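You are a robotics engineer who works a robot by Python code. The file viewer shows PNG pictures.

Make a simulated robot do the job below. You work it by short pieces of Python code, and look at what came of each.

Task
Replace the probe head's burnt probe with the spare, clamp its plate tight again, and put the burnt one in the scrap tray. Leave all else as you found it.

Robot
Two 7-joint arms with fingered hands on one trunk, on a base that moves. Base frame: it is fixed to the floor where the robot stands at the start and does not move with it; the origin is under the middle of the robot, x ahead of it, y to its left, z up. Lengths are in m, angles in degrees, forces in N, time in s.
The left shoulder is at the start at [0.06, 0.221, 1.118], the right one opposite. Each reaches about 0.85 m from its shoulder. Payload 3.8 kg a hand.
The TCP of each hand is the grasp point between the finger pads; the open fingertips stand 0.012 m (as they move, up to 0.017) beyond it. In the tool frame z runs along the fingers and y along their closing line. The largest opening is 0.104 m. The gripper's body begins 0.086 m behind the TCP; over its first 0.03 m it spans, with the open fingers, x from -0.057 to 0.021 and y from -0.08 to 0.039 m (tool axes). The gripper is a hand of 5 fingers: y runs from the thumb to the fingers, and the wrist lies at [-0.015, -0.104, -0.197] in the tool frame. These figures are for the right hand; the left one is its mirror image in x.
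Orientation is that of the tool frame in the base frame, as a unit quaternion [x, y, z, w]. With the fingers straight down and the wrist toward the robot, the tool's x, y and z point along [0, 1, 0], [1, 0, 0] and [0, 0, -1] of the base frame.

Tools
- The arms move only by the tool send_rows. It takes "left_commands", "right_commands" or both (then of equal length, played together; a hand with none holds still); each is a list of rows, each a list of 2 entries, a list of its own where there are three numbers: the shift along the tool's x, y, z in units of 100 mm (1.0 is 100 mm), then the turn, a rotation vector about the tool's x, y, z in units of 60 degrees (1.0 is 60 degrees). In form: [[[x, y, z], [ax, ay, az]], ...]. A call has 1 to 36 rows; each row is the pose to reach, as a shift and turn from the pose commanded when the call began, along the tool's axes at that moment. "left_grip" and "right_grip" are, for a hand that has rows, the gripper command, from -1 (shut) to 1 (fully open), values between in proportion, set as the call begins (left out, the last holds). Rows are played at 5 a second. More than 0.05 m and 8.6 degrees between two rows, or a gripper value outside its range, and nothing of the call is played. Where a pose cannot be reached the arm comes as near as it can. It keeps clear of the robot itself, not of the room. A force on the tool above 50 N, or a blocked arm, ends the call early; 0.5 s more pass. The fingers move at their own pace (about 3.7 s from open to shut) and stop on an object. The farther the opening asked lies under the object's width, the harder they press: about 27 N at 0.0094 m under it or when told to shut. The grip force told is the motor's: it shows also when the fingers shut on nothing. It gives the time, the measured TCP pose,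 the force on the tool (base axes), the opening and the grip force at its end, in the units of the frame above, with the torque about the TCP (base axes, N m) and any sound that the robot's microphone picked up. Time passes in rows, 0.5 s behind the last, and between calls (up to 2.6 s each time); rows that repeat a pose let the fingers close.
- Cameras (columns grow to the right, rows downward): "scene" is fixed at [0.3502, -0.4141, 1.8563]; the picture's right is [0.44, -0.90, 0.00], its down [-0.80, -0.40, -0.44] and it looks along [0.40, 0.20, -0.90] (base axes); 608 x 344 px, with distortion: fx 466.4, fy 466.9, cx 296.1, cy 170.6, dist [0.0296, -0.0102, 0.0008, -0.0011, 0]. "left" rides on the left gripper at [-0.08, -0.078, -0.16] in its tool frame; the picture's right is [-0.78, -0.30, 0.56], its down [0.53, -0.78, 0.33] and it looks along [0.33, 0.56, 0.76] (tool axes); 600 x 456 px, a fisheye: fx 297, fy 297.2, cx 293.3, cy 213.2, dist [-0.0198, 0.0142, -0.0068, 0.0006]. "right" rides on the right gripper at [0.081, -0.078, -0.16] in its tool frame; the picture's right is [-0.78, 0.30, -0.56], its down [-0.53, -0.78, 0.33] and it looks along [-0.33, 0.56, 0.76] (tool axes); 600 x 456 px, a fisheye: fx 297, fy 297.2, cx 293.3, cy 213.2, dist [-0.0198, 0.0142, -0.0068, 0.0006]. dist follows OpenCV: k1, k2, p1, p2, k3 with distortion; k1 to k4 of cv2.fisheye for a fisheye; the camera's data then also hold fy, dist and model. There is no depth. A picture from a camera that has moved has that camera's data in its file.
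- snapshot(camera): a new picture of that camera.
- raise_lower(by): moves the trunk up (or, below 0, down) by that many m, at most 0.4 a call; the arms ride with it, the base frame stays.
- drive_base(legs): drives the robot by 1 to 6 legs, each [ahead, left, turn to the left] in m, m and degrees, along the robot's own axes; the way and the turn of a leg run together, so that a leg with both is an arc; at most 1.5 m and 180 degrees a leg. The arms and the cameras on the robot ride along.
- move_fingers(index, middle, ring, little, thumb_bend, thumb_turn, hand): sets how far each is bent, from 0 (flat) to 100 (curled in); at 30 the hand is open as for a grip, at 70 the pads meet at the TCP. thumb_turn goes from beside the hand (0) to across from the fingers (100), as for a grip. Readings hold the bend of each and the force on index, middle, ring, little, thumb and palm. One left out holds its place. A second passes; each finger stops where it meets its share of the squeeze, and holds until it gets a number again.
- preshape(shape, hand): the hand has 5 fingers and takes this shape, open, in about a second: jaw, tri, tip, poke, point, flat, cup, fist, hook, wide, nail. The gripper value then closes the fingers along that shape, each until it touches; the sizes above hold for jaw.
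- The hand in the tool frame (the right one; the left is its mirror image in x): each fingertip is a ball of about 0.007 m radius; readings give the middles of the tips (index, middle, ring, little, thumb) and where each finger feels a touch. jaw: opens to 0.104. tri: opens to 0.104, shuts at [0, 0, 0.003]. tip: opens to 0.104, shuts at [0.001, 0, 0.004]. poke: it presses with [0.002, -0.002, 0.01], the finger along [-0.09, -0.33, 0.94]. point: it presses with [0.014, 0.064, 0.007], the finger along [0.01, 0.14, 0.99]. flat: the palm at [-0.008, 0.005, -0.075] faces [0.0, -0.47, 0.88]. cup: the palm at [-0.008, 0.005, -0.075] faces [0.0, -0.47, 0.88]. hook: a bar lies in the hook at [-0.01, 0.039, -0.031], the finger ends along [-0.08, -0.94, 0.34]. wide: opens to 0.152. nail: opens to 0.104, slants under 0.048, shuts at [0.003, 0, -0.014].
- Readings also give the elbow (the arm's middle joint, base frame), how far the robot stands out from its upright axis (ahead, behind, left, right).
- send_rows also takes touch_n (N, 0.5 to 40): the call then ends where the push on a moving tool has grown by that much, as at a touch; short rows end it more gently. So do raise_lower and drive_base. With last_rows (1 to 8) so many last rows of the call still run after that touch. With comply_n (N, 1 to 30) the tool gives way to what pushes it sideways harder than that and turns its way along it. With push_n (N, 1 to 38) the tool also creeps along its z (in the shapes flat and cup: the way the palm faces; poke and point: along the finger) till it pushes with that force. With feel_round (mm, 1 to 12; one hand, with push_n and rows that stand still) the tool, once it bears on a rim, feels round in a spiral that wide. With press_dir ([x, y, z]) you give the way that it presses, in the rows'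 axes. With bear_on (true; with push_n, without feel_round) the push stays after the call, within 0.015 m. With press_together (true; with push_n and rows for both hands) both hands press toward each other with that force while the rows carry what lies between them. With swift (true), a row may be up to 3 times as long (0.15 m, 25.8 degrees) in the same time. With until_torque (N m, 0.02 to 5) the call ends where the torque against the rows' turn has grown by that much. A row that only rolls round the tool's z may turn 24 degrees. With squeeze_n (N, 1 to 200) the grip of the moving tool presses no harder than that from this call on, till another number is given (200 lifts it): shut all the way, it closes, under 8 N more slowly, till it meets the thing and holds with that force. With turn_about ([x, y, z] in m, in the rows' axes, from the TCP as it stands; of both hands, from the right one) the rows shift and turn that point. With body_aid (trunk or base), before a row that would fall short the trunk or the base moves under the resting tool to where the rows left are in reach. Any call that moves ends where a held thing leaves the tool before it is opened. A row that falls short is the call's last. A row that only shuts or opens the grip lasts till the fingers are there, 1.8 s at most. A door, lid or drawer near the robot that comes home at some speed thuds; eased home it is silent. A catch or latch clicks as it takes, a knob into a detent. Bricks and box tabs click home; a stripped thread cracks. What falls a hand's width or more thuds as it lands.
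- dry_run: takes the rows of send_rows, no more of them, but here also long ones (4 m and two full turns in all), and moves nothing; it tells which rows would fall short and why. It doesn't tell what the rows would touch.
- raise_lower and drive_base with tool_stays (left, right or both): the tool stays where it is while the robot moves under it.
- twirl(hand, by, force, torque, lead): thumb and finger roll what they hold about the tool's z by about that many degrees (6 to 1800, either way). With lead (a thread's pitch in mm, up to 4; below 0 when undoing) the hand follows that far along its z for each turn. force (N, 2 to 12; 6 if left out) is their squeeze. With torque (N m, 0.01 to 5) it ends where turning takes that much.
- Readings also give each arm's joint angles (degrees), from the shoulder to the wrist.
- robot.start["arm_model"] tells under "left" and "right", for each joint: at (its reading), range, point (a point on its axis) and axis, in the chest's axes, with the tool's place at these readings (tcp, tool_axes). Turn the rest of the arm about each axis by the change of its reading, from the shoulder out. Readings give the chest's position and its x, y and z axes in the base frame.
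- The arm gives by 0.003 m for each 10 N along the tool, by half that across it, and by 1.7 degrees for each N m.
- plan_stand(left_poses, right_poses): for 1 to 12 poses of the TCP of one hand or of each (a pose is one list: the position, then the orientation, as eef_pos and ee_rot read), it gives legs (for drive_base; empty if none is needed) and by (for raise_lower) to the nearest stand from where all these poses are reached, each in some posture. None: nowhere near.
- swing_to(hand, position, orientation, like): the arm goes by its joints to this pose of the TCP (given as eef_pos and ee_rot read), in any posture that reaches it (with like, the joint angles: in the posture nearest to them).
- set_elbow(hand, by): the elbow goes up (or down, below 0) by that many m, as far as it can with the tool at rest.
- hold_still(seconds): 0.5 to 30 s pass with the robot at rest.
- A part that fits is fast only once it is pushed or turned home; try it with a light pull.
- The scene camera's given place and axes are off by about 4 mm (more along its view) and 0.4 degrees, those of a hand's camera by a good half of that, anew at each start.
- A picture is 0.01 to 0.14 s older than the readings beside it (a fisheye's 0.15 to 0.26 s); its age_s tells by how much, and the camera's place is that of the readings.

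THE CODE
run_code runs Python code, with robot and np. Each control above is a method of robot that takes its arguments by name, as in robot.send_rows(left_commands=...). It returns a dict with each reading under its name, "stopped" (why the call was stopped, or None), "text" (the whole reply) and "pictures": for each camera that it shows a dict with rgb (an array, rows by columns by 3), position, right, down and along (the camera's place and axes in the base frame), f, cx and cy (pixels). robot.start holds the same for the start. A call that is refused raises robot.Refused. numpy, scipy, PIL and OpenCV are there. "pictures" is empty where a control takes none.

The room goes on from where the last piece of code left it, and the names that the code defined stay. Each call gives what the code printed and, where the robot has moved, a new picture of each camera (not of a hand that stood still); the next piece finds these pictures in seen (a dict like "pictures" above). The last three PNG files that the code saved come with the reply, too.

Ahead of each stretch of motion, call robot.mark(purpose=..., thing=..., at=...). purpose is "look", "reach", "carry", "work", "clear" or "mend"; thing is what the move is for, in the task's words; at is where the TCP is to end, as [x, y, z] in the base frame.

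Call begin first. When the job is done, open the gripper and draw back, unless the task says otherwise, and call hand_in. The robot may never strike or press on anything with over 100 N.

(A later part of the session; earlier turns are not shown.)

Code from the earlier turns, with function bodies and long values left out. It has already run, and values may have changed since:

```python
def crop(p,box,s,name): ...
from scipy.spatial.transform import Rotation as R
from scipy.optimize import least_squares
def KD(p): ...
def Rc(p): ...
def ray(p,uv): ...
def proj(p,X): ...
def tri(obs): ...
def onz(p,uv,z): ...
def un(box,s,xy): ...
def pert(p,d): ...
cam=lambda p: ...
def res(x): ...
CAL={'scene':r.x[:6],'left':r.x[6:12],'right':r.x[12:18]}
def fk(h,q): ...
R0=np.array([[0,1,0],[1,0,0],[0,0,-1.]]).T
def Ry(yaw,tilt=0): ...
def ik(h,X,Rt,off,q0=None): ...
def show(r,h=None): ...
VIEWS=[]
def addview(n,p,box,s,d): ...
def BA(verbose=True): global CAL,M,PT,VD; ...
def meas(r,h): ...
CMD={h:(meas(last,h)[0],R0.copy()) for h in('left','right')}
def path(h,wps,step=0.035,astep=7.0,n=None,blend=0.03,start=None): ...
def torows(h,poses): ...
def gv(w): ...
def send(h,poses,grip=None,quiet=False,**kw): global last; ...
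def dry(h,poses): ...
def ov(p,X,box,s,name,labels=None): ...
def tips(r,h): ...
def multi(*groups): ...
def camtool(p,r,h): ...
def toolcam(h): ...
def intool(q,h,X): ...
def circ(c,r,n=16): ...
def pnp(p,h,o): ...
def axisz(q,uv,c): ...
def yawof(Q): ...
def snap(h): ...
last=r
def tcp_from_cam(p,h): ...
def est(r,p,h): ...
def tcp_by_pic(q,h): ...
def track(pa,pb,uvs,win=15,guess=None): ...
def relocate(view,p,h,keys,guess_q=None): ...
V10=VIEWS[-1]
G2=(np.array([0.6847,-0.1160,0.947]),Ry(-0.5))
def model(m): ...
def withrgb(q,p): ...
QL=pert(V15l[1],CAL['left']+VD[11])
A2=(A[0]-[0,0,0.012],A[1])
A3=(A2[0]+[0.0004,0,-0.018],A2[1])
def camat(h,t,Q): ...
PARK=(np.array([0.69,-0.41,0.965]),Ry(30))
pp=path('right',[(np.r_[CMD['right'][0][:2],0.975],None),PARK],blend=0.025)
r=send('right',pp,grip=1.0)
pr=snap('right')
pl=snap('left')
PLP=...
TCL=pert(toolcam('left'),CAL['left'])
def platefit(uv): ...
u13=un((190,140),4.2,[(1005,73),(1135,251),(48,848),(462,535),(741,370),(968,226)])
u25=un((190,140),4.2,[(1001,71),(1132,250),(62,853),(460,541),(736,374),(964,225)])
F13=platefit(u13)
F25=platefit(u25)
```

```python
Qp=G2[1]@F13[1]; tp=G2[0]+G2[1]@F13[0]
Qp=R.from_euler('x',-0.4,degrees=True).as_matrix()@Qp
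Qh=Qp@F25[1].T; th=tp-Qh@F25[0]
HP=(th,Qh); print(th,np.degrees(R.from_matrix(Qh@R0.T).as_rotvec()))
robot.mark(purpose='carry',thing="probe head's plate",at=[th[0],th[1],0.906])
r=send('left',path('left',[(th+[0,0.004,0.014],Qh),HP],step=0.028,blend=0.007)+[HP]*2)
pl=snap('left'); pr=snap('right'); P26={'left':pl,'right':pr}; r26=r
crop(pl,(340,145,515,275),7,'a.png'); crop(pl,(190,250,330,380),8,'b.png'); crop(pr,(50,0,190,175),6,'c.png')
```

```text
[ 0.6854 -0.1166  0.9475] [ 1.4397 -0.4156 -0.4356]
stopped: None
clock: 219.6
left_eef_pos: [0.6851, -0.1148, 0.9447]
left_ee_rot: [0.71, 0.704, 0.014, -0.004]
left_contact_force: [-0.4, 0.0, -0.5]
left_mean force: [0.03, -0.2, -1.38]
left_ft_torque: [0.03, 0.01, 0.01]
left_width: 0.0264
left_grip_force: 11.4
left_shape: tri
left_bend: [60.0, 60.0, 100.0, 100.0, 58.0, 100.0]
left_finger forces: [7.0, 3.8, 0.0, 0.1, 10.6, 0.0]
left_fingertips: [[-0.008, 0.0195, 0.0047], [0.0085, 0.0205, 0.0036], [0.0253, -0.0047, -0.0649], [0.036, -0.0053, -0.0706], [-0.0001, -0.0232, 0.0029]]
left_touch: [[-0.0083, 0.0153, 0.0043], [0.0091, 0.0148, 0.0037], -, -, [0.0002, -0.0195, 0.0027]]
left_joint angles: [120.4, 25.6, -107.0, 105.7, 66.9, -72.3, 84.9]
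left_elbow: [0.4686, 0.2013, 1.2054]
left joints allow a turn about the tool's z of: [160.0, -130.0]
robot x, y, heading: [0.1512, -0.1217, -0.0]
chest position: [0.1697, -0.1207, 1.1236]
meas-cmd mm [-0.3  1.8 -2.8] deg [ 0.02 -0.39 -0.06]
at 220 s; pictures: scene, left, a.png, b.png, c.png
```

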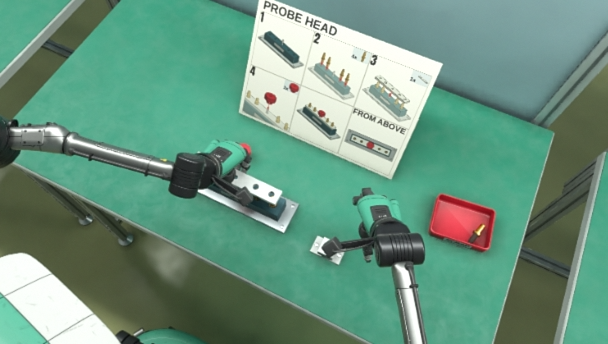

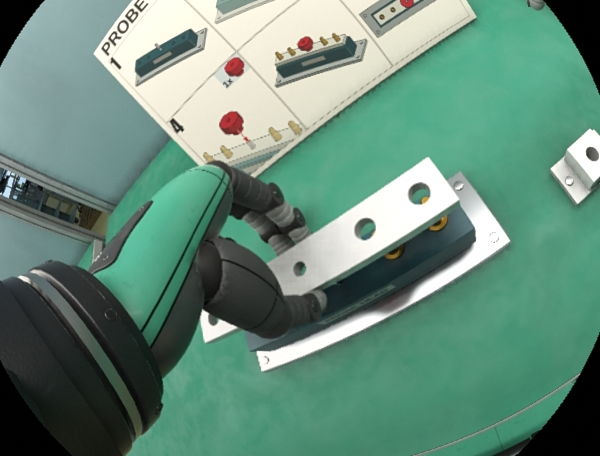

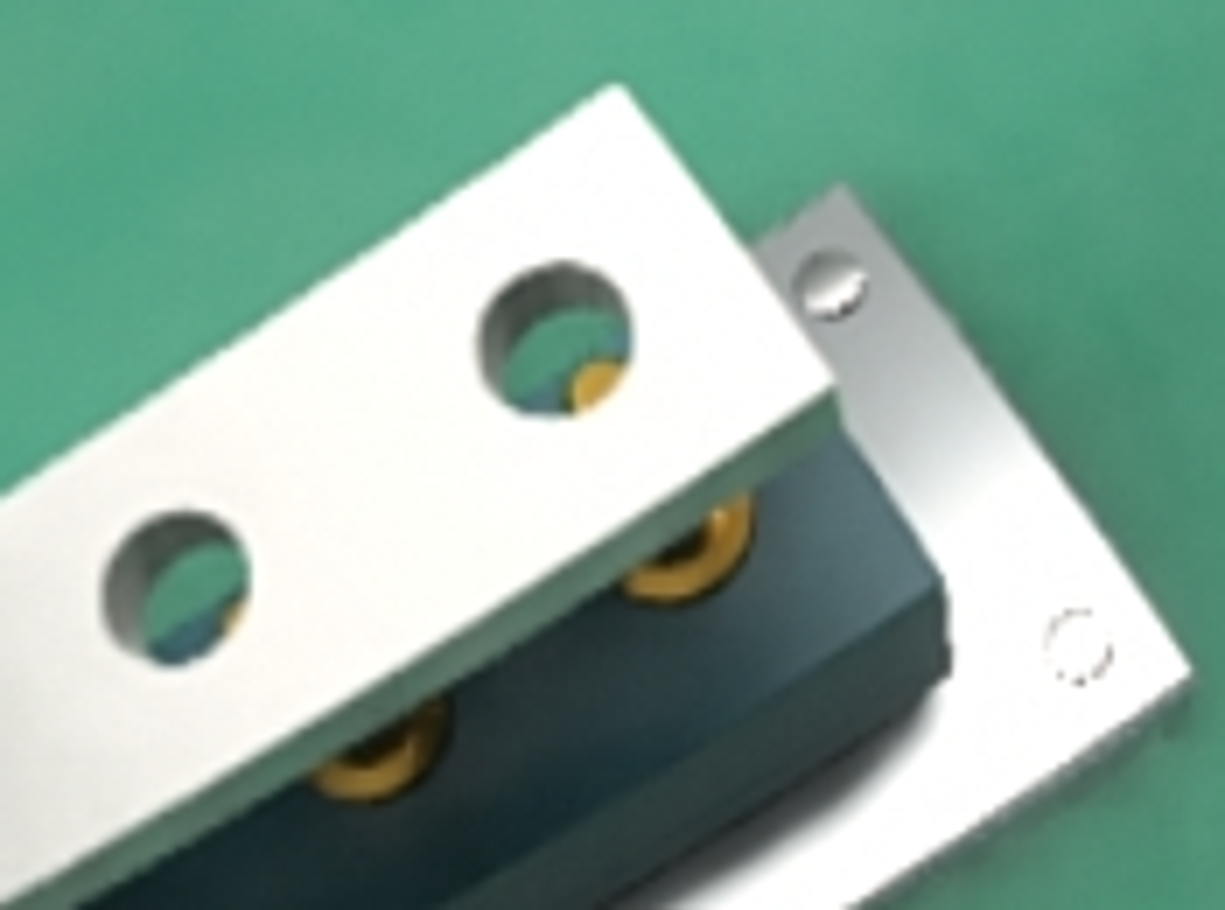

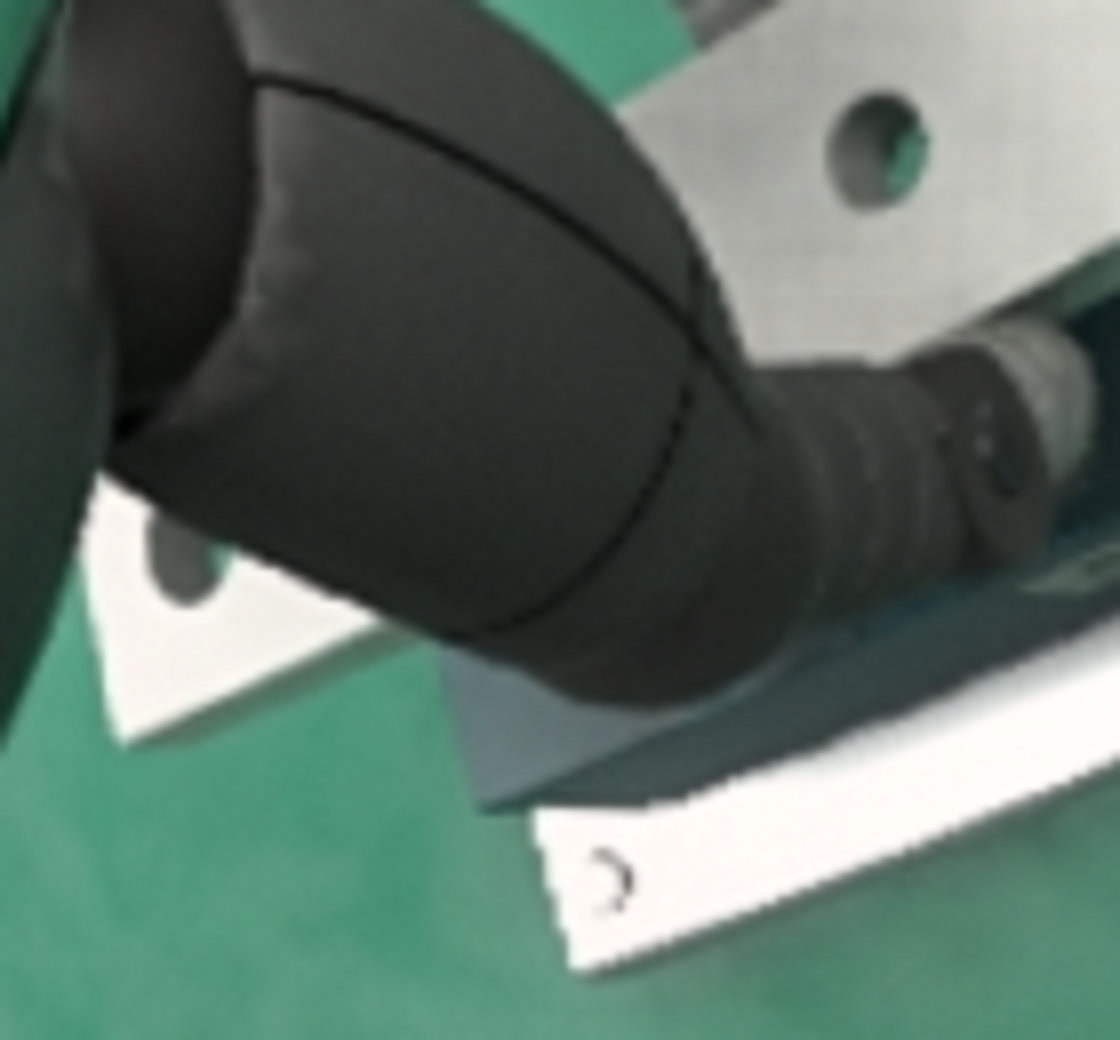

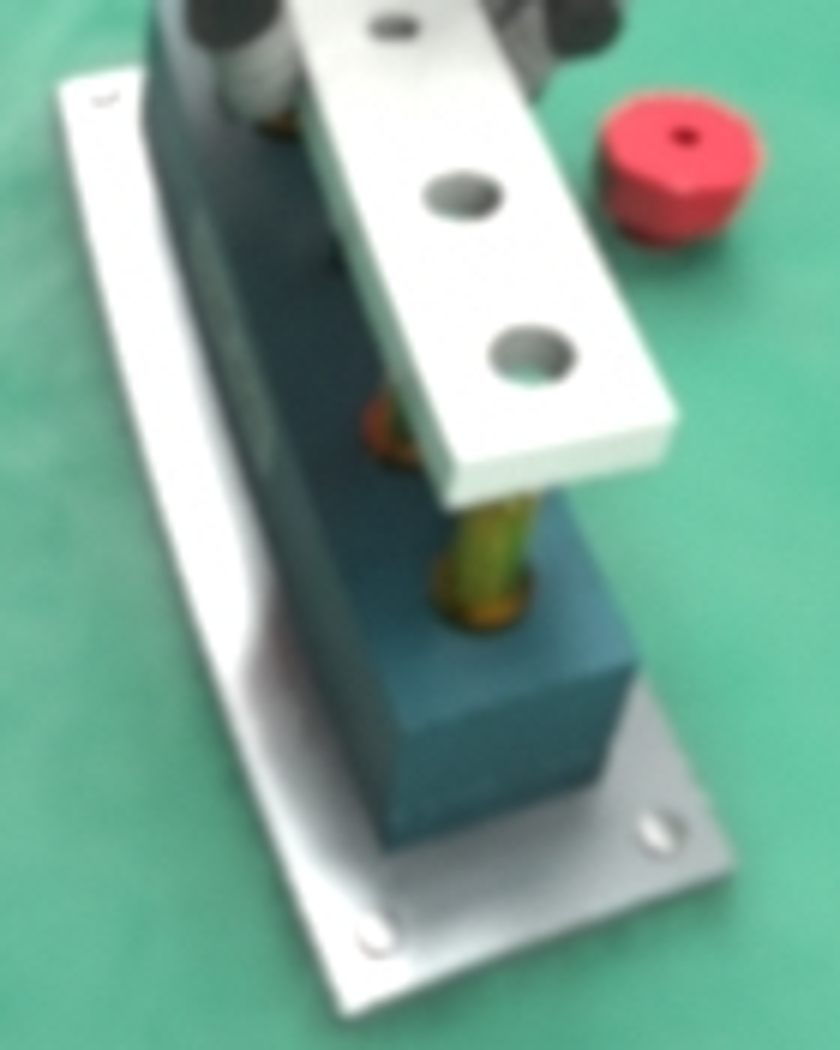

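```python
ol=multi(((340,145),7,dict(p4top=(603,390),base_br=(841,179),base_fr=(1193,671),blk_fr=(944,581),blk_fr_bot=(953,673))),((190,250),8,dict(blk_fl=(477,810),blk_fl_bot=(668,807),base_fl=(573,975))))
orr=multi(((50,0),6,dict(base_fl=(58,86),base_fr=(343,1019),base_br=(738,868),blk_fr=(401,730),blk_br=(639,657),blk_fr_bot=(385,853),blk_br_bot=(600,781))))
VIEWS+=[('left',pl,ol),('right',pr,orr)]; V26l,V26r=VIEWS[-2:]; BA()
ql=pert(pl,CAL['left']+VD[-2]); QR=pert(pr,CAL['right']+VD[-1]); T26=tcp_by_pic(ql,'left')
pll=multi(((340,145),7,dict(br=(618,80),fr=(836,380),h3=(176,587),h4=(555,338))),((190,250),8,dict(fl=(122,747),h0=(878,150))))
plr=multi(((50,0),6,dict(h0=(394,26),h3=(463,196),h4=(533,355),fr=(457,465),br=(680,412))))
def plateworld(obs):
    def f(x):
        Q=R.from_rotvec(x[3:]).as_matrix()
        return np.r_[np.concatenate([(proj(q,x[:3]+np.array([PLP[k] for k in o])@Q.T)-np.array(list(o.values()))).ravel()/0.3 for q,o in obs]),x[4]/0.02]
    r=least_squares(f,np.r_[.684,-.116,.95,0,0,0],x_scale=1e-3); print('plate',r.x[:3],'off mm',(r.x[:2]-PT['stud'][:2])*1000,'deg',np.degrees(r.x[3:]),'head yaw',np.degrees(M['yaw']),(r.fun*.3).round(1)); return r.x[:3],R.from_rotvec(r.x[3:]).as_matrix()
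plateworld([(ql,pll)]); PW=plateworld([(ql,pll),(QR,plr)])
```

```text
0 scene rms 0.24 worst h_bl 0.51 [ 0. -0. -0. -0.  0.  0.]
1 left rms 0.35 worst h_fl 0.79 [ 0.0007 -0.0001 -0.0001  0.0014  0.0003 -0.0005]
2 right rms 0.34 worst blk_fr_bot 0.79 [ 0.0002  0.0007 -0.0004 -0.0016 -0.0008  0.0001]
3 left rms 0.17 worst base_br 0.33 [-0.0006  0.0008 -0.0001 -0.0001 -0.0001  0.0015]
4 right rms 0.44 worst blk_fr_bot 1.5 [-0.0009 -0.0003 -0.0012  0.0002 -0.0031 -0.0006]
5 left rms 0.21 worst base_br 0.43 [ 0.0001 -0.0008  0.0008 -0.      0.0002  0.0026]
6 left rms 0.24 worst blk_fr 0.61 [ 0.0005 -0.0008  0.0002 -0.0001  0.0011 -0.0003]
7 left rms 0.27 worst plate_bl 0.55 [ 0.0002  0.0004  0.0005 -0.0005  0.0004  0.0013]
8 left rms 0.33 worst base_br 0.7 [-0.0001  0.0001  0.0004  0.0012 -0.0012 -0.0023]
9 left rms 0.37 worst p3top 1.08 [-0.001  -0.0005 -0.0019 -0.0001 -0.0007 -0.0003]
10 right rms 0.33 worst sp_collar 1.01 [-0.0003 -0.0009  0.001   0.0016  0.0012 -0.001 ]
11 left rms 0.24 worst p4col 0.54 [ 0.0005  0.0002  0.0001 -0.0005  0.0005 -0.0011]
12 right rms 0.3 worst base_fr 0.65 [-0.0004  0.0001 -0.0001  0.0015  0.0001 -0.0009]
13 right rms 0.37 worst base_fr 0.92 [ 0.0006 -0.0003  0.0004 -0.0005  0.0006  0.0031]
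14 left rms 0.28 worst blk_fl_bot 0.57 [ 0.0005  0.001   0.     -0.0007  0.0021 -0.0004]
15 right rms 0.49 worst base_fr 1.26 [ 0.0006 -0.0007  0.0005  0.0006  0.0009  0.0004]
cx=0.6839(0.4) cy=-0.1168(0.3) yaw=-0.0073(1.5) znut=0.9370(0.8) zpt=0.9315(0.7) zpl=0.9082(0.8) zb=0.8577(0.8) a1=0.0500(0.1) a2=0.0884(0.2) plx=0.0171(0.1) ply=0.1062(0.2) bx=0.0389(0.1) by=0.1342(0.2) hx=0.6520(0.6) hy=-0.3561(0.5) hyaw=-0.0139(3.3) hsx=0.0201(0.1) hsy=0.0352(0.1) zh=0.8557(0.9) zsp=0.9175(0.9) zcol=0.8811(0.9) zblk=0.8945(0.8) kx=0.0217(0.1) ky=0.1094(0.2) zstud=0.9241(0.8) zc=0.8981(0.8)
{'scene': array([ 0.0038, -0.0003, -0.0103, -0.001 ,  0.0078,  0.0023]), 'left': array([-0.0009,  0.0007, -0.0017,  0.0014,  0.0022,  0.0013]), 'right': array([ 0.0019, -0.0014, -0.0006,  0.0005, -0.0001,  0.0023])}
TCP by picture [ 0.6863 -0.1149  0.9446] yaw -0.42 z axis [ 0.0115  0.0234 -0.9997]
plate [ 0.6844 -0.1153  0.9468] off mm [0.4708 1.5433] deg [ 0.0515  0.3503 -1.0197] head yaw -0.4166200928143408 [-0.1 -0.1  0.3  0.  -0.1 -0.1 -0.3  0.2 -0.1 -0.   0.3  0.   0.1]
plate [ 0.6842 -0.1153  0.9475] off mm [0.2709 1.5527] deg [-0.0375 -0.9967 -1.084 ] head yaw -0.4166200928143408 [-0.2 -0.8  0.5  0.2 -0.4 -0.1 -0.4  0.  -0.3  0.1 -0.2  0.1 -0.2  0.8 -0.1  0.2 -0.2 -0.  -0.2 -0.3 -0.1  0.8 -0.3]
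at 220 s; pictures: none, as the robot has not moved
```

```python
CMD['left']=T26
dR=R.from_euler('z',0.6,degrees=True).as_matrix()
p0=np.array([0.6843,-0.1153,0.9472]); p1=np.r_[PT['stud'][:2],0.945]
A=(p1+dR@(T26[0]-p0),dR@T26[1]); A2=(A[0]-[0,0,0.0095],A[1])
robot.mark(purpose='work',thing="probe head's plate",at=(A[0]-[0,0,0.037]).tolist())
r=send('left',path('left',[A],n=3)+path('left',[A2],n=5,start=A)+[A2],touch_n=2.0)
pl=snap('left'); pr=snap('right'); P27={'left':pl,'right':pr}; r27=r
crop(pl,(190,140,515,390),4.2,'a.png'); crop(pr,(50,0,190,175),6,'c.png')
ql=relocate(V26l,pl,'left',['base_br','base_fr','blk_fr','blk_fr_bot','blk_fl','base_fl']); T27=tcp_by_pic(ql,'left')
pll2=dict(zip(pll,track(P26['left'],pl,list(pll.values()),21))); print({k:(pll2[k]-pll[k]).round(1) for k in pll})
PW=plateworld([(ql,pll)])
```

```text
stopped: None
clock: 221.9
left_eef_pos: [0.6834, -0.1163, 0.9337]
left_ee_rot: [0.707, 0.707, 0.013, -0.003]
left_contact_force: [-0.7, 0.2, -0.9]
left_ft_torque: [0.0, -0.01, 0.02]
left_width: 0.0264
left_grip_force: 11.4
left_shape: tri
left_bend: [60.0, 60.0, 100.0, 100.0, 58.0, 100.0]
left_finger forces: [6.9, 3.7, 0.0, 0.0, 10.6, 0.0]
left_fingertips: [[-0.008, 0.0195, 0.0047], [0.0085, 0.0205, 0.0036], [0.0253, -0.0047, -0.0649], [0.036, -0.0053, -0.0706], [-0.0001, -0.0232, 0.0029]]
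left_touch: [[-0.0078, 0.015, 0.004], [0.0086, 0.0152, 0.0044], -, -, [-0.0005, -0.019, 0.0038]]
left_joint angles: [120.1, 24.7, -108.6, 105.7, 66.0, -71.5, 87.0]
left_elbow: [0.4717, 0.1967, 1.2028]
left joints allow a turn about the tool's z of: [170.0, -130.0]
robot x, y, heading: [0.1512, -0.1217, -0.0]
chest position: [0.1695, -0.1207, 1.1243]
meas-cmd mm [-2.5  0.1  0.8] deg [-0.05 -0.16 -0.18]
pnp [ 0.0006  0.0012  0.0007  0.      0.002  -0.0014] res [ 0.4 -0.8  0.2  0.5 -0.4  0.6 -0.5 -0.4  0.6 -0.1  0.   0.3]
TCP by picture [ 0.6848 -0.1174  0.9337] yaw 0.01 z axis [ 0.0116  0.0227 -0.9997]
{'br': array([0. , 0.2]), 'fr': array([-0.2,  0.1]), 'h3': array([0.1, 0.1]), 'h4': array([0.1, 0.1]), 'fl': array([ 0.1, -0.2]), 'h0': array([0.2, 0.1])}
plate [ 0.6829 -0.1178  0.9359] off mm [-0.9812 -1.0081] deg [ 0.0036  0.3329 -0.5816] head yaw -0.4166200928143408 [-0.1 -0.1  0.3  0.  -0.1 -0.1 -0.3  0.2 -0.1 -0.   0.3  0.   0.1]
at 222 s; pictures: scene, left, a.png, c.png
```

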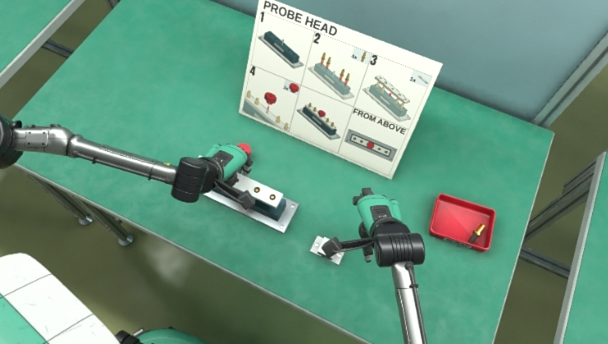

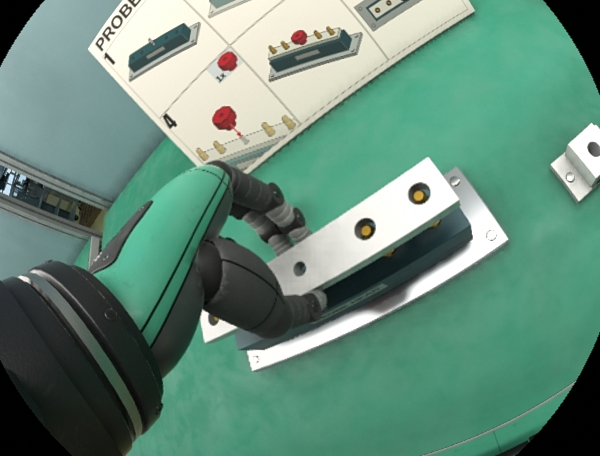

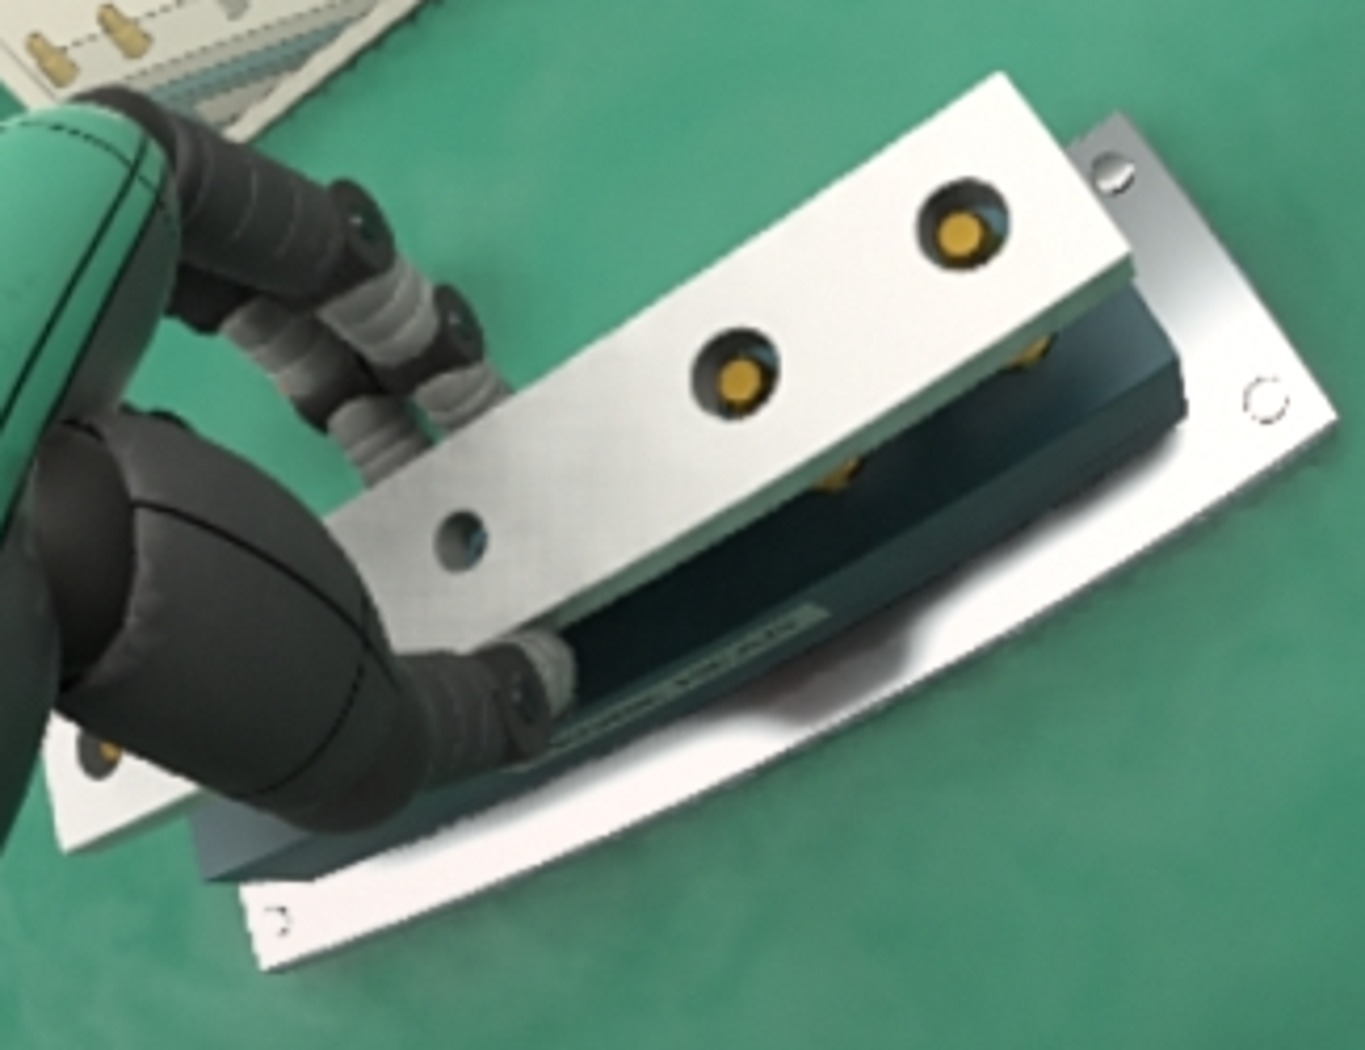

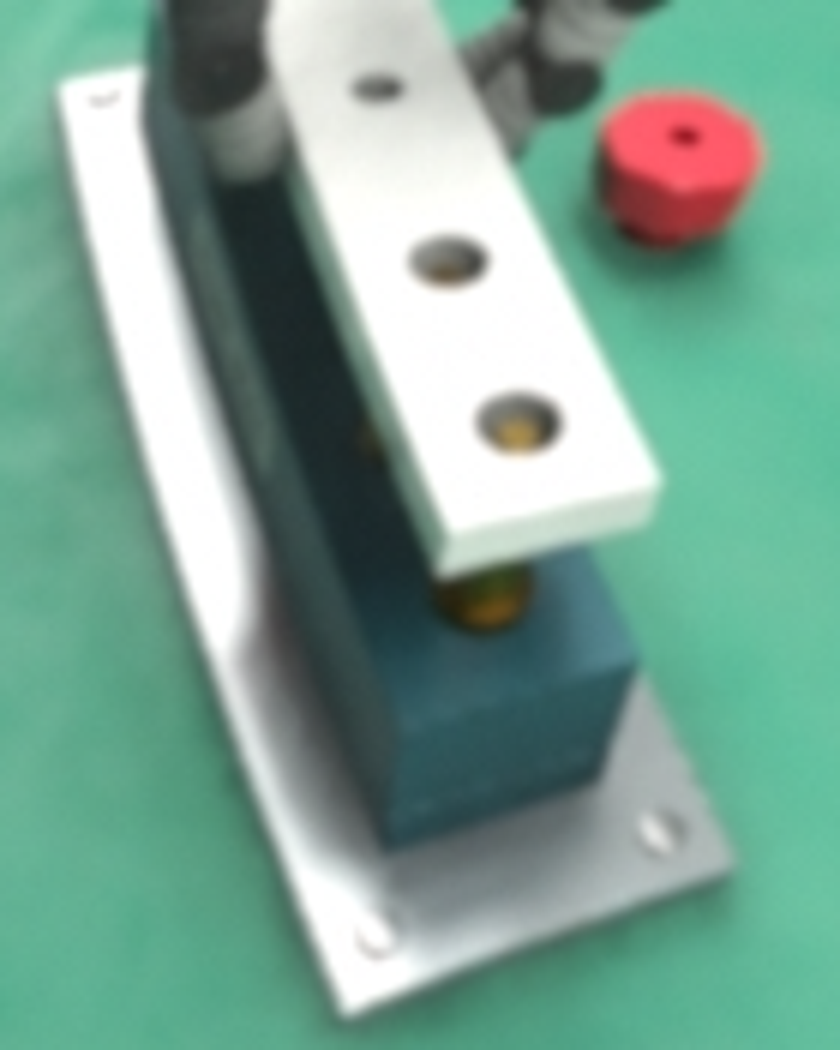

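```python
for h,t in (((964,224),(960,234)),((736,374),(738,382))):
    a=onz(ql,un((190,140),4.2,h),0.9359);b=onz(ql,un((190,140),4.2,t),M['zpt']); print('hole-tip mm',(a-b)[:2]*1000,'tip',b)
print(PT['p4top'],PT['p3top'])
plr=multi(((50,0),6,dict(h0=(377,88),h3=(449,260),h4=(519,423),fr=(444,535),br=(665,479))))
PW=plateworld([(ql,pll),(QR,plr)])
```

```text
hole-tip mm [-1.2298 -1.1177] tip [ 0.6831 -0.2054  0.9315]
hole-tip mm [-0.9064 -1.1868] tip [ 0.6831 -0.1666  0.9315]
[ 0.6832 -0.2052  0.9315] [ 0.6835 -0.1668  0.9315]
plate [ 0.6828 -0.1178  0.9364] off mm [-1.1084 -1.0122] deg [ 0.0053 -0.9122 -0.631 ] head yaw -0.4166200928143408 [-0.1 -0.6  0.5  0.3 -0.3 -0.1 -0.3  0.1 -0.2  0.  -0.   0.  -0.1  0.5 -0.2  0.3 -0.1 -0.2  0.4 -0.3 -0.3  0.5 -0.2]
at 222 s; pictures: none, as the robot has not moved
```

```python
dR=R.from_euler('z',0.15,degrees=True).as_matrix()
A3=(A2[0]+[0.001,0.0009,-0.001],dR@A2[1])
r=send('left',path('left',[A3],n=2),quiet=True)
pl=snap('left'); ql=relocate(V26l,pl,'left',['base_br','base_fr','blk_fr','blk_fr_bot','blk_fl','base_fl']); PW=plateworld([(ql,pll)])
e=PW[0][:2]-PT['stud'][:2]
if np.linalg.norm(e)<0.0007:
    A4=(A3[0]+np.r_[-0.5*e,-0.013],A3[1])
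    r=send('left',path('left',[A4],n=8),touch_n=2.5)
    pl=snap('left'); ql=relocate(V10,pl,'left',['base_br','base_fr','blk_fr','blk_fr_bot','blk_fl','base_fl'])
    pll2=dict(zip(pll,track(P26['left'],pl,list(pll.values()),21))); print({k:(pll2[k]-pll[k]).round(1) for k in pll}); PW=plateworld([(ql,pll)])
pr=snap('right');crop(pl,(190,140,515,390),4.2,'a.png'); crop(pr,(50,0,190,175),6,'c.png')
```

```text
meas-cmd mm [-0.9 -1.6  3.2] deg [ 0.11 -0.17  0.15]
pnp [ 0.0006  0.001  -0.0002 -0.0007  0.0015  0.0056] res [ 0.2  1.5  0.2  0.2  0.1 -0.3  0.3 -0.5 -1.4 -0.   0.9 -0.7]
plate [ 0.6837 -0.1175  0.9364] off mm [-0.2185 -0.6921] deg [ 0.218   0.4084 -0.2882] head yaw -0.4166200928143408 [-0.1 -0.1  0.3  0.  -0.1 -0.1 -0.3  0.2 -0.1 -0.   0.3  0.   0.1]
at 223 s; pictures: scene, a.png, c.png
```

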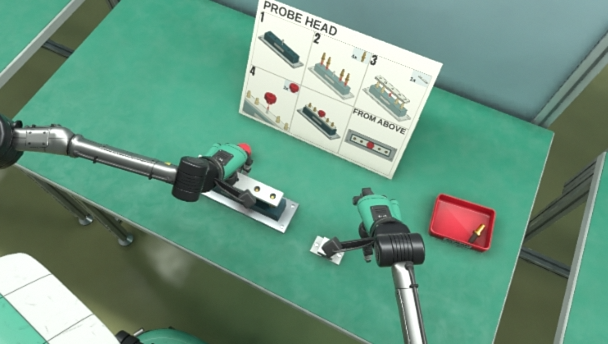

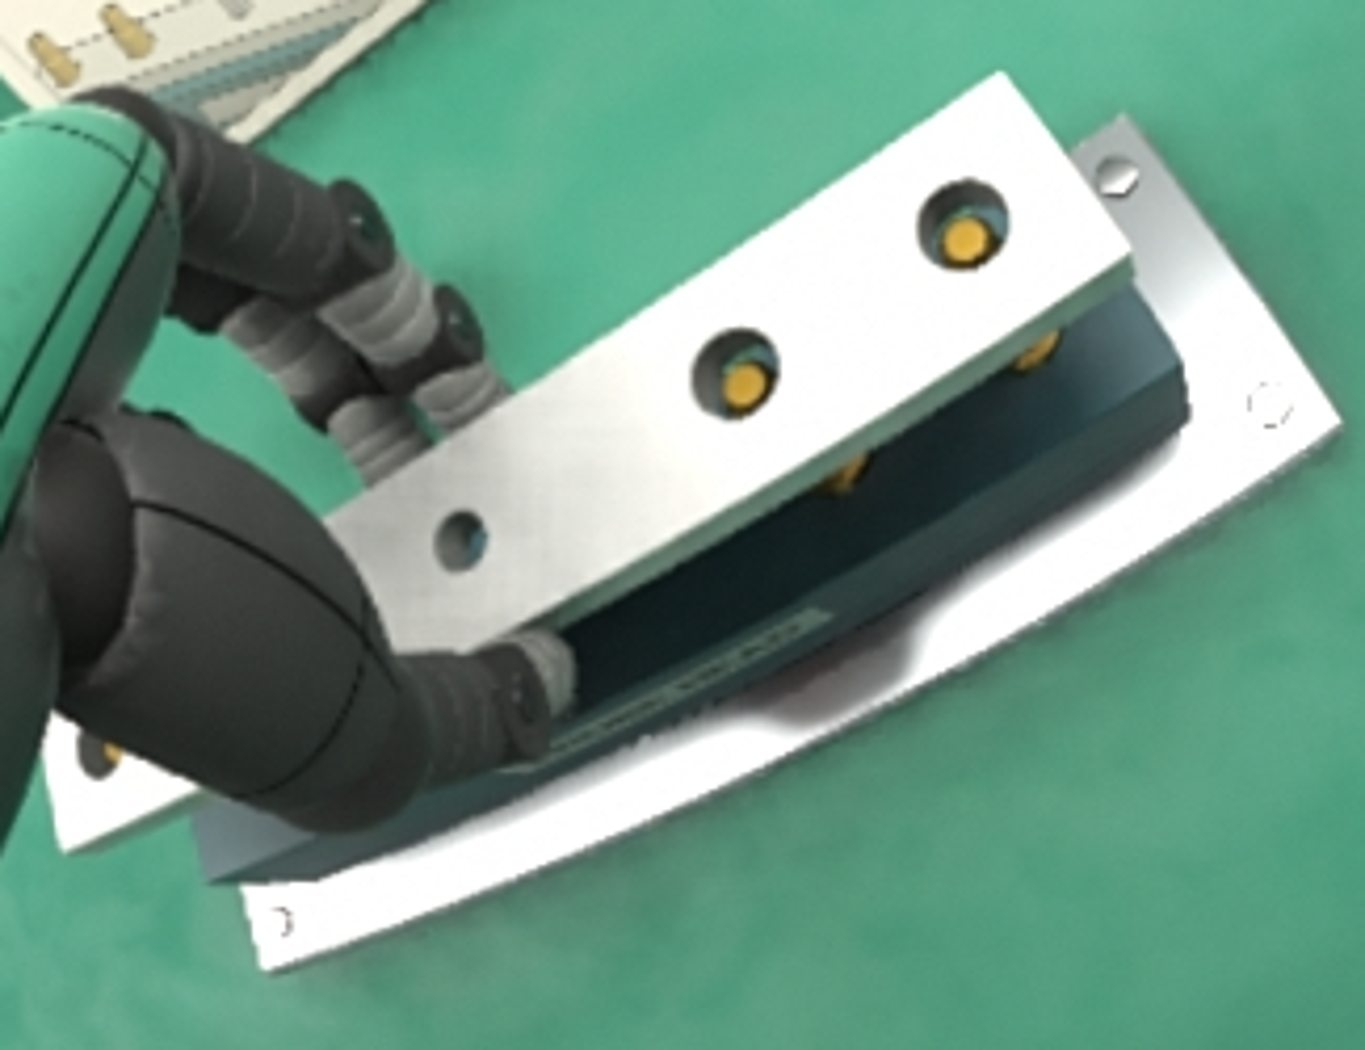

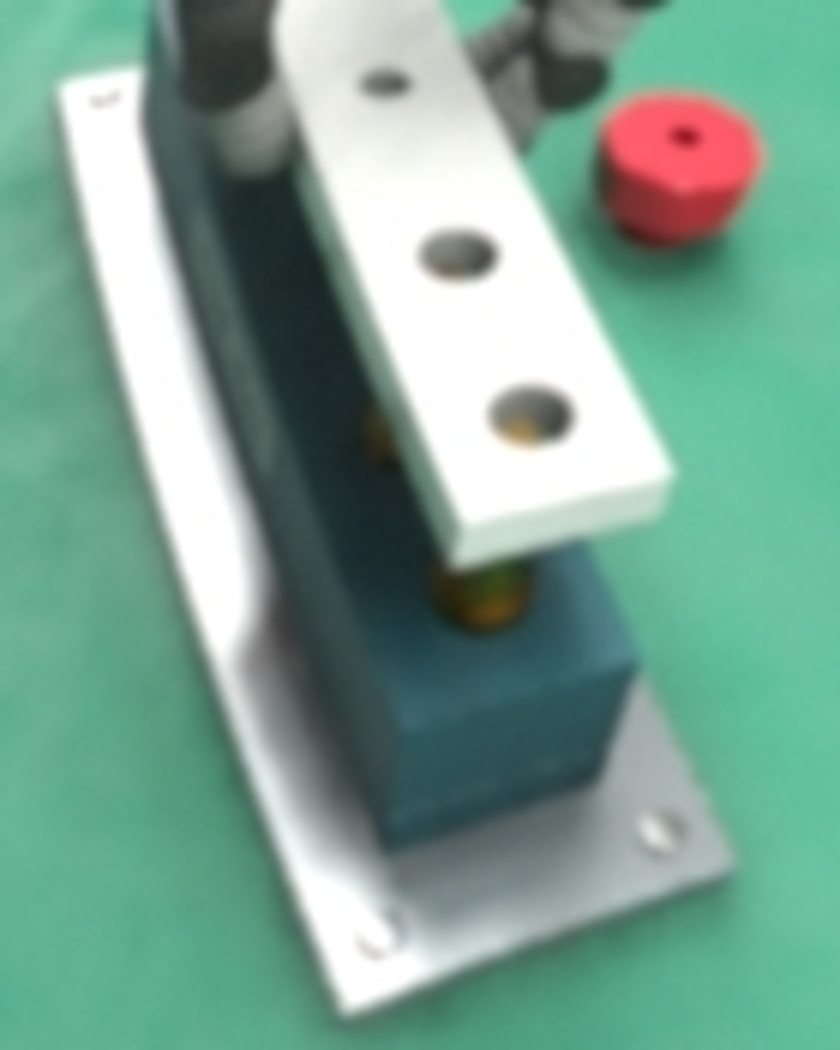

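```python
A4=(A3[0]+[0.0001,0.0004,-0.004],A3[1]); A5=(A4[0]+[0,0,-0.026],A3[1])
r=send('left',path('left',[A4,A5],n=14),touch_n=2.5)
pl=snap('left'); ql=relocate(V10,pl,'left',['base_br','base_fr','blk_fr','blk_fr_bot','blk_fl','base_fl']); T28=tcp_by_pic(ql,'left')
pll2=dict(zip(pll,track(P26['left'],pl,list(pll.values()),21))); print({k:(pll2[k]-pll[k]).round(1) for k in pll}); PW=plateworld([(ql,pll)])
pr=snap('right');ov(ql,[PT[k] for k in ('plate_fl','plate_fr','plate_br')],(190,140,515,390),4.2,'a.png'); ov(withrgb(QR,pr),[PT[k] for k in ('plate_fl','plate_fr','plate_br')],(50,0,190,175),6,'c.png')
```

```text
stopped: stopped in row 12 (left hand): the force on the tool changed by as much as was asked; the commanded pose now lies on the row's line, as far along as the tool got
clock: 225.4
left_eef_pos: [0.6833, -0.1179, 0.9109]
left_ee_rot: [0.704, 0.71, 0.014, -0.004]
left_contact_force: [1.4, -0.3, -1.3]
left_ft_torque: [0.0, -0.02, 0.0]
left_width: 0.028
left_grip_force: 10.9
left_shape: tri
left_bend: [61.0, 60.0, 100.0, 100.0, 58.0, 100.0]
left_finger forces: [6.5, 5.1, 0.0, 0.0, 10.3, 0.0]
left_fingertips: [[-0.009, 0.0192, 0.0038], [0.0085, 0.0205, 0.0036], [0.0253, -0.0047, -0.0649], [0.036, -0.0053, -0.0706], [-0.0001, -0.0232, 0.0029]]
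left_touch: [[-0.0081, 0.0148, 0.0032], [0.0086, 0.0154, 0.0041], -, -, [0.0, -0.0198, 0.0028]]
left_joint angles: [117.7, 24.3, -109.7, 105.8, 62.9, -70.9, 89.1]
left_elbow: [0.4769, 0.1953, 1.1878]
left joints allow a turn about the tool's z of: [170.0, -130.0]
robot x, y, heading: [0.1512, -0.1217, -0.0]
chest position: [0.1695, -0.1207, 1.1243]
stopped in row 12 (left hand): the force on the tool changed by as much as was asked; the commanded pose now lies on the row's line, as far along as the tool got
meas-cmd mm [-3.7 -2.8  9. ] deg [ 0.11 -0.17  0.15]
pnp [-0.0002 -0.0006  0.0009  0.0013  0.0004 -0.0011] res [ 0.   0.1  0.5  0.1 -0.3  0.2 -0.4 -0.5 -0.1  0.   0.4 -0.1]
TCP by picture [ 0.6854 -0.1171  0.9111] yaw 0.54 z axis [ 0.0138  0.0225 -0.9996]
{'br': array([ 0.3, -0. ]), 'fr': array([ 1.2, -0.3]), 'h3': array([-0.4, -0.9]), 'h4': array([-0.2, -1.3]), 'fl': array([-1. ,  0.9]), 'h0': array([-0.2,  0.4])}
plate [ 0.6835 -0.1174  0.9133] off mm [-0.4364 -0.6295] deg [-0.0277  0.2633 -0.0617] head yaw -0.4166200928143408 [-0.1 -0.1  0.3  0.  -0.1 -0.1 -0.3  0.2 -0.1 -0.   0.3  0.   0.1]
at 225 s; pictures: scene, left, a.png, c.png
```

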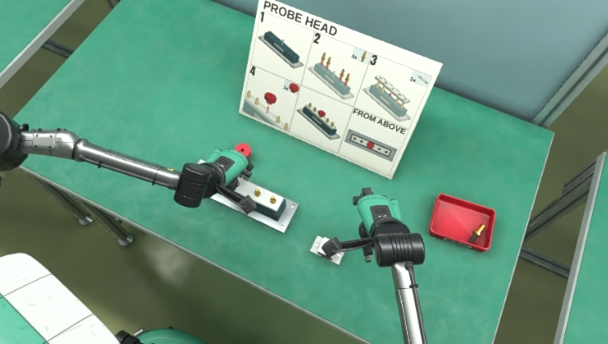

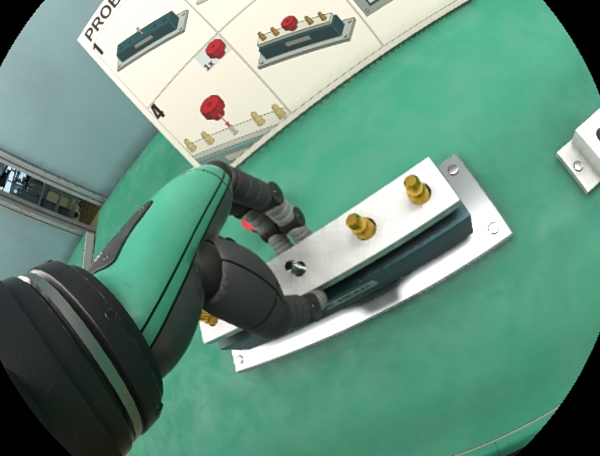

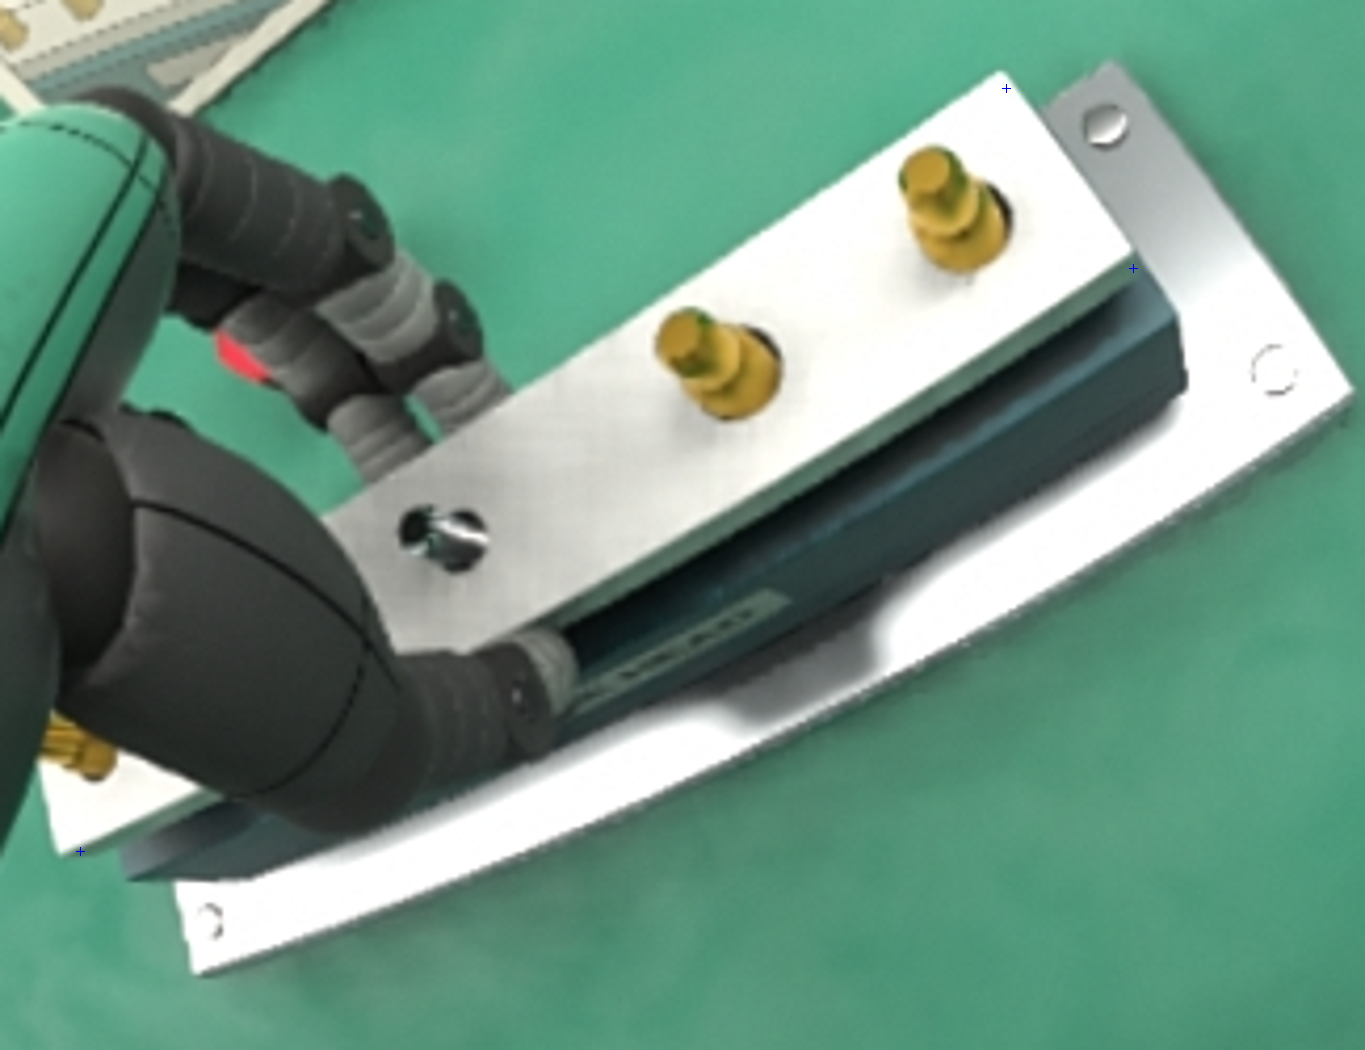

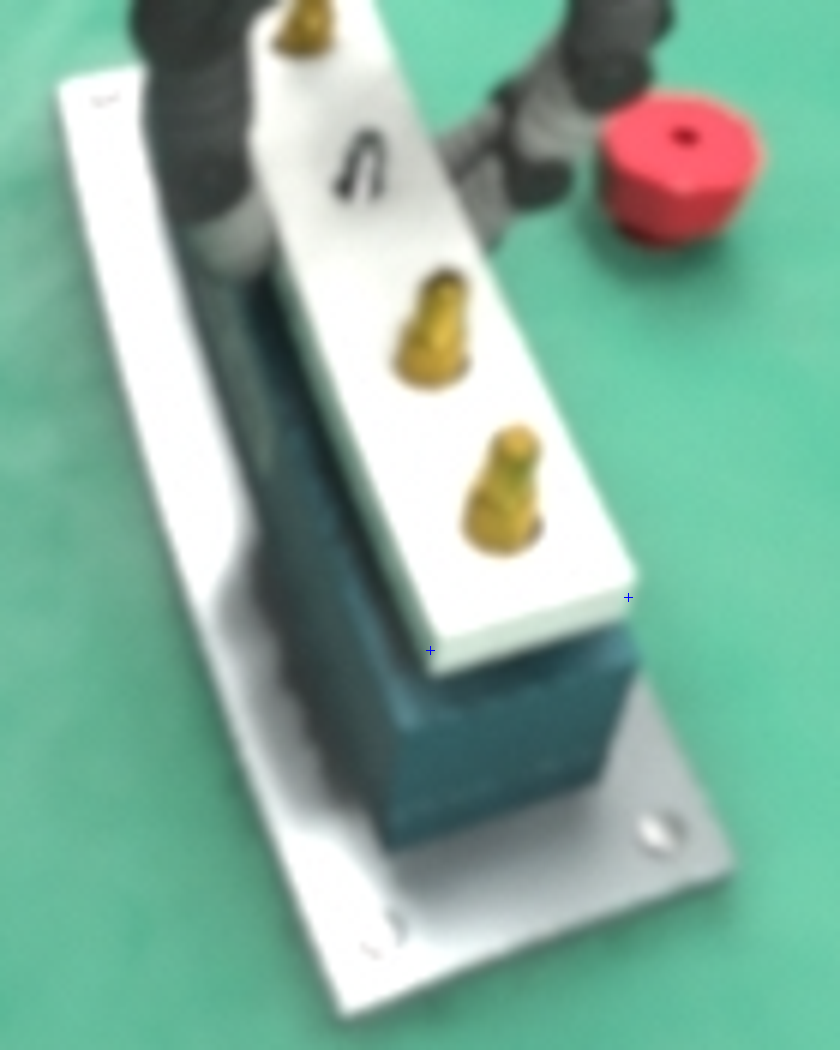

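```python
CMD['left']=(T28[0].copy(),meas(last,'left')[1])
A6=(T28[0]+[0.0005,0.0005,-0.0065],R.from_euler('z',-0.25,degrees=True).as_matrix()@CMD['left'][1])
r=send('left',path('left',[A6],n=5),touch_n=4.5)
pl=snap('left'); ql=relocate(V10,pl,'left',['base_br','base_fr','blk_fr','blk_fr_bot','blk_fl','base_fl']); T29=tcp_by_pic(ql,'left')
PW=plateworld([(ql,pll)])
pr=snap('right');ov(ql,[PT[k] for k in ('plate_fl','plate_fr','plate_br')],(190,140,515,390),4.2,'a.png'); ov(withrgb(QR,pr),[PT[k] for k in ('plate_fl','plate_fr','plate_br')],(50,0,190,175),6,'c.png')
```

```text
stopped: stopped in row 5 (left hand): the force on the tool changed by as much as was asked; the commanded pose now lies on the row's line, as far along as the tool got
clock: 227.0
left_eef_pos: [0.6861, -0.1156, 0.905]
left_ee_rot: [0.704, 0.71, 0.013, -0.004]
left_contact_force: [0.8, 0.0, -0.4]
left_ft_torque: [-0.03, 0.0, 0.02]
left_width: 0.0281
left_grip_force: 11.4
left_shape: tri
left_bend: [61.0, 60.0, 100.0, 100.0, 58.0, 100.0]
left_finger forces: [6.3, 4.9, 0.0, 0.0, 11.3, 0.0]
left_fingertips: [[-0.009, 0.0192, 0.0038], [0.0085, 0.0205, 0.0036], [0.0253, -0.0047, -0.0649], [0.036, -0.0053, -0.0706], [-0.0001, -0.0232, 0.0029]]
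left_touch: [[-0.0083, 0.0151, 0.0038], [0.0099, 0.0148, 0.0041], -, -, [0.0006, -0.0185, 0.0026]]
left_joint angles: [117.0, 24.2, -109.9, 105.5, 62.4, -70.7, 89.2]
left_elbow: [0.4764, 0.1944, 1.1872]
left joints allow a turn about the tool's z of: [170.0, -130.0]
robot x, y, heading: [0.1512, -0.1217, -0.0]
chest position: [0.1694, -0.1207, 1.1243]
stopped in row 5 (left hand): the force on the tool changed by as much as was asked; the commanded pose now lies on the row's line, as far along as the tool got
meas-cmd mm [0.2 1.  0.4] deg [-0.08  0.08  0.25]
pnp [-0.0005  0.0002  0.0001  0.0012  0.0006 -0.0014] res [-0.1 -0.7  0.8  0.5 -0.4  0.7 -0.5 -0.7  0.6 -0.2 -0.3  0.3]
TCP by picture [ 0.6861 -0.1162  0.9063] yaw 0.53 z axis [ 0.0135  0.0224 -0.9996]
plate [ 0.6841 -0.1166  0.9085] off mm [0.2512 0.2016] deg [-0.0326  0.27   -0.073 ] head yaw -0.4166200928143408 [-0.1 -0.1  0.3  0.  -0.1 -0.1 -0.3  0.2 -0.1 -0.   0.3  0.   0.1]
at 227 s; pictures: scene, left, a.png, c.png
```

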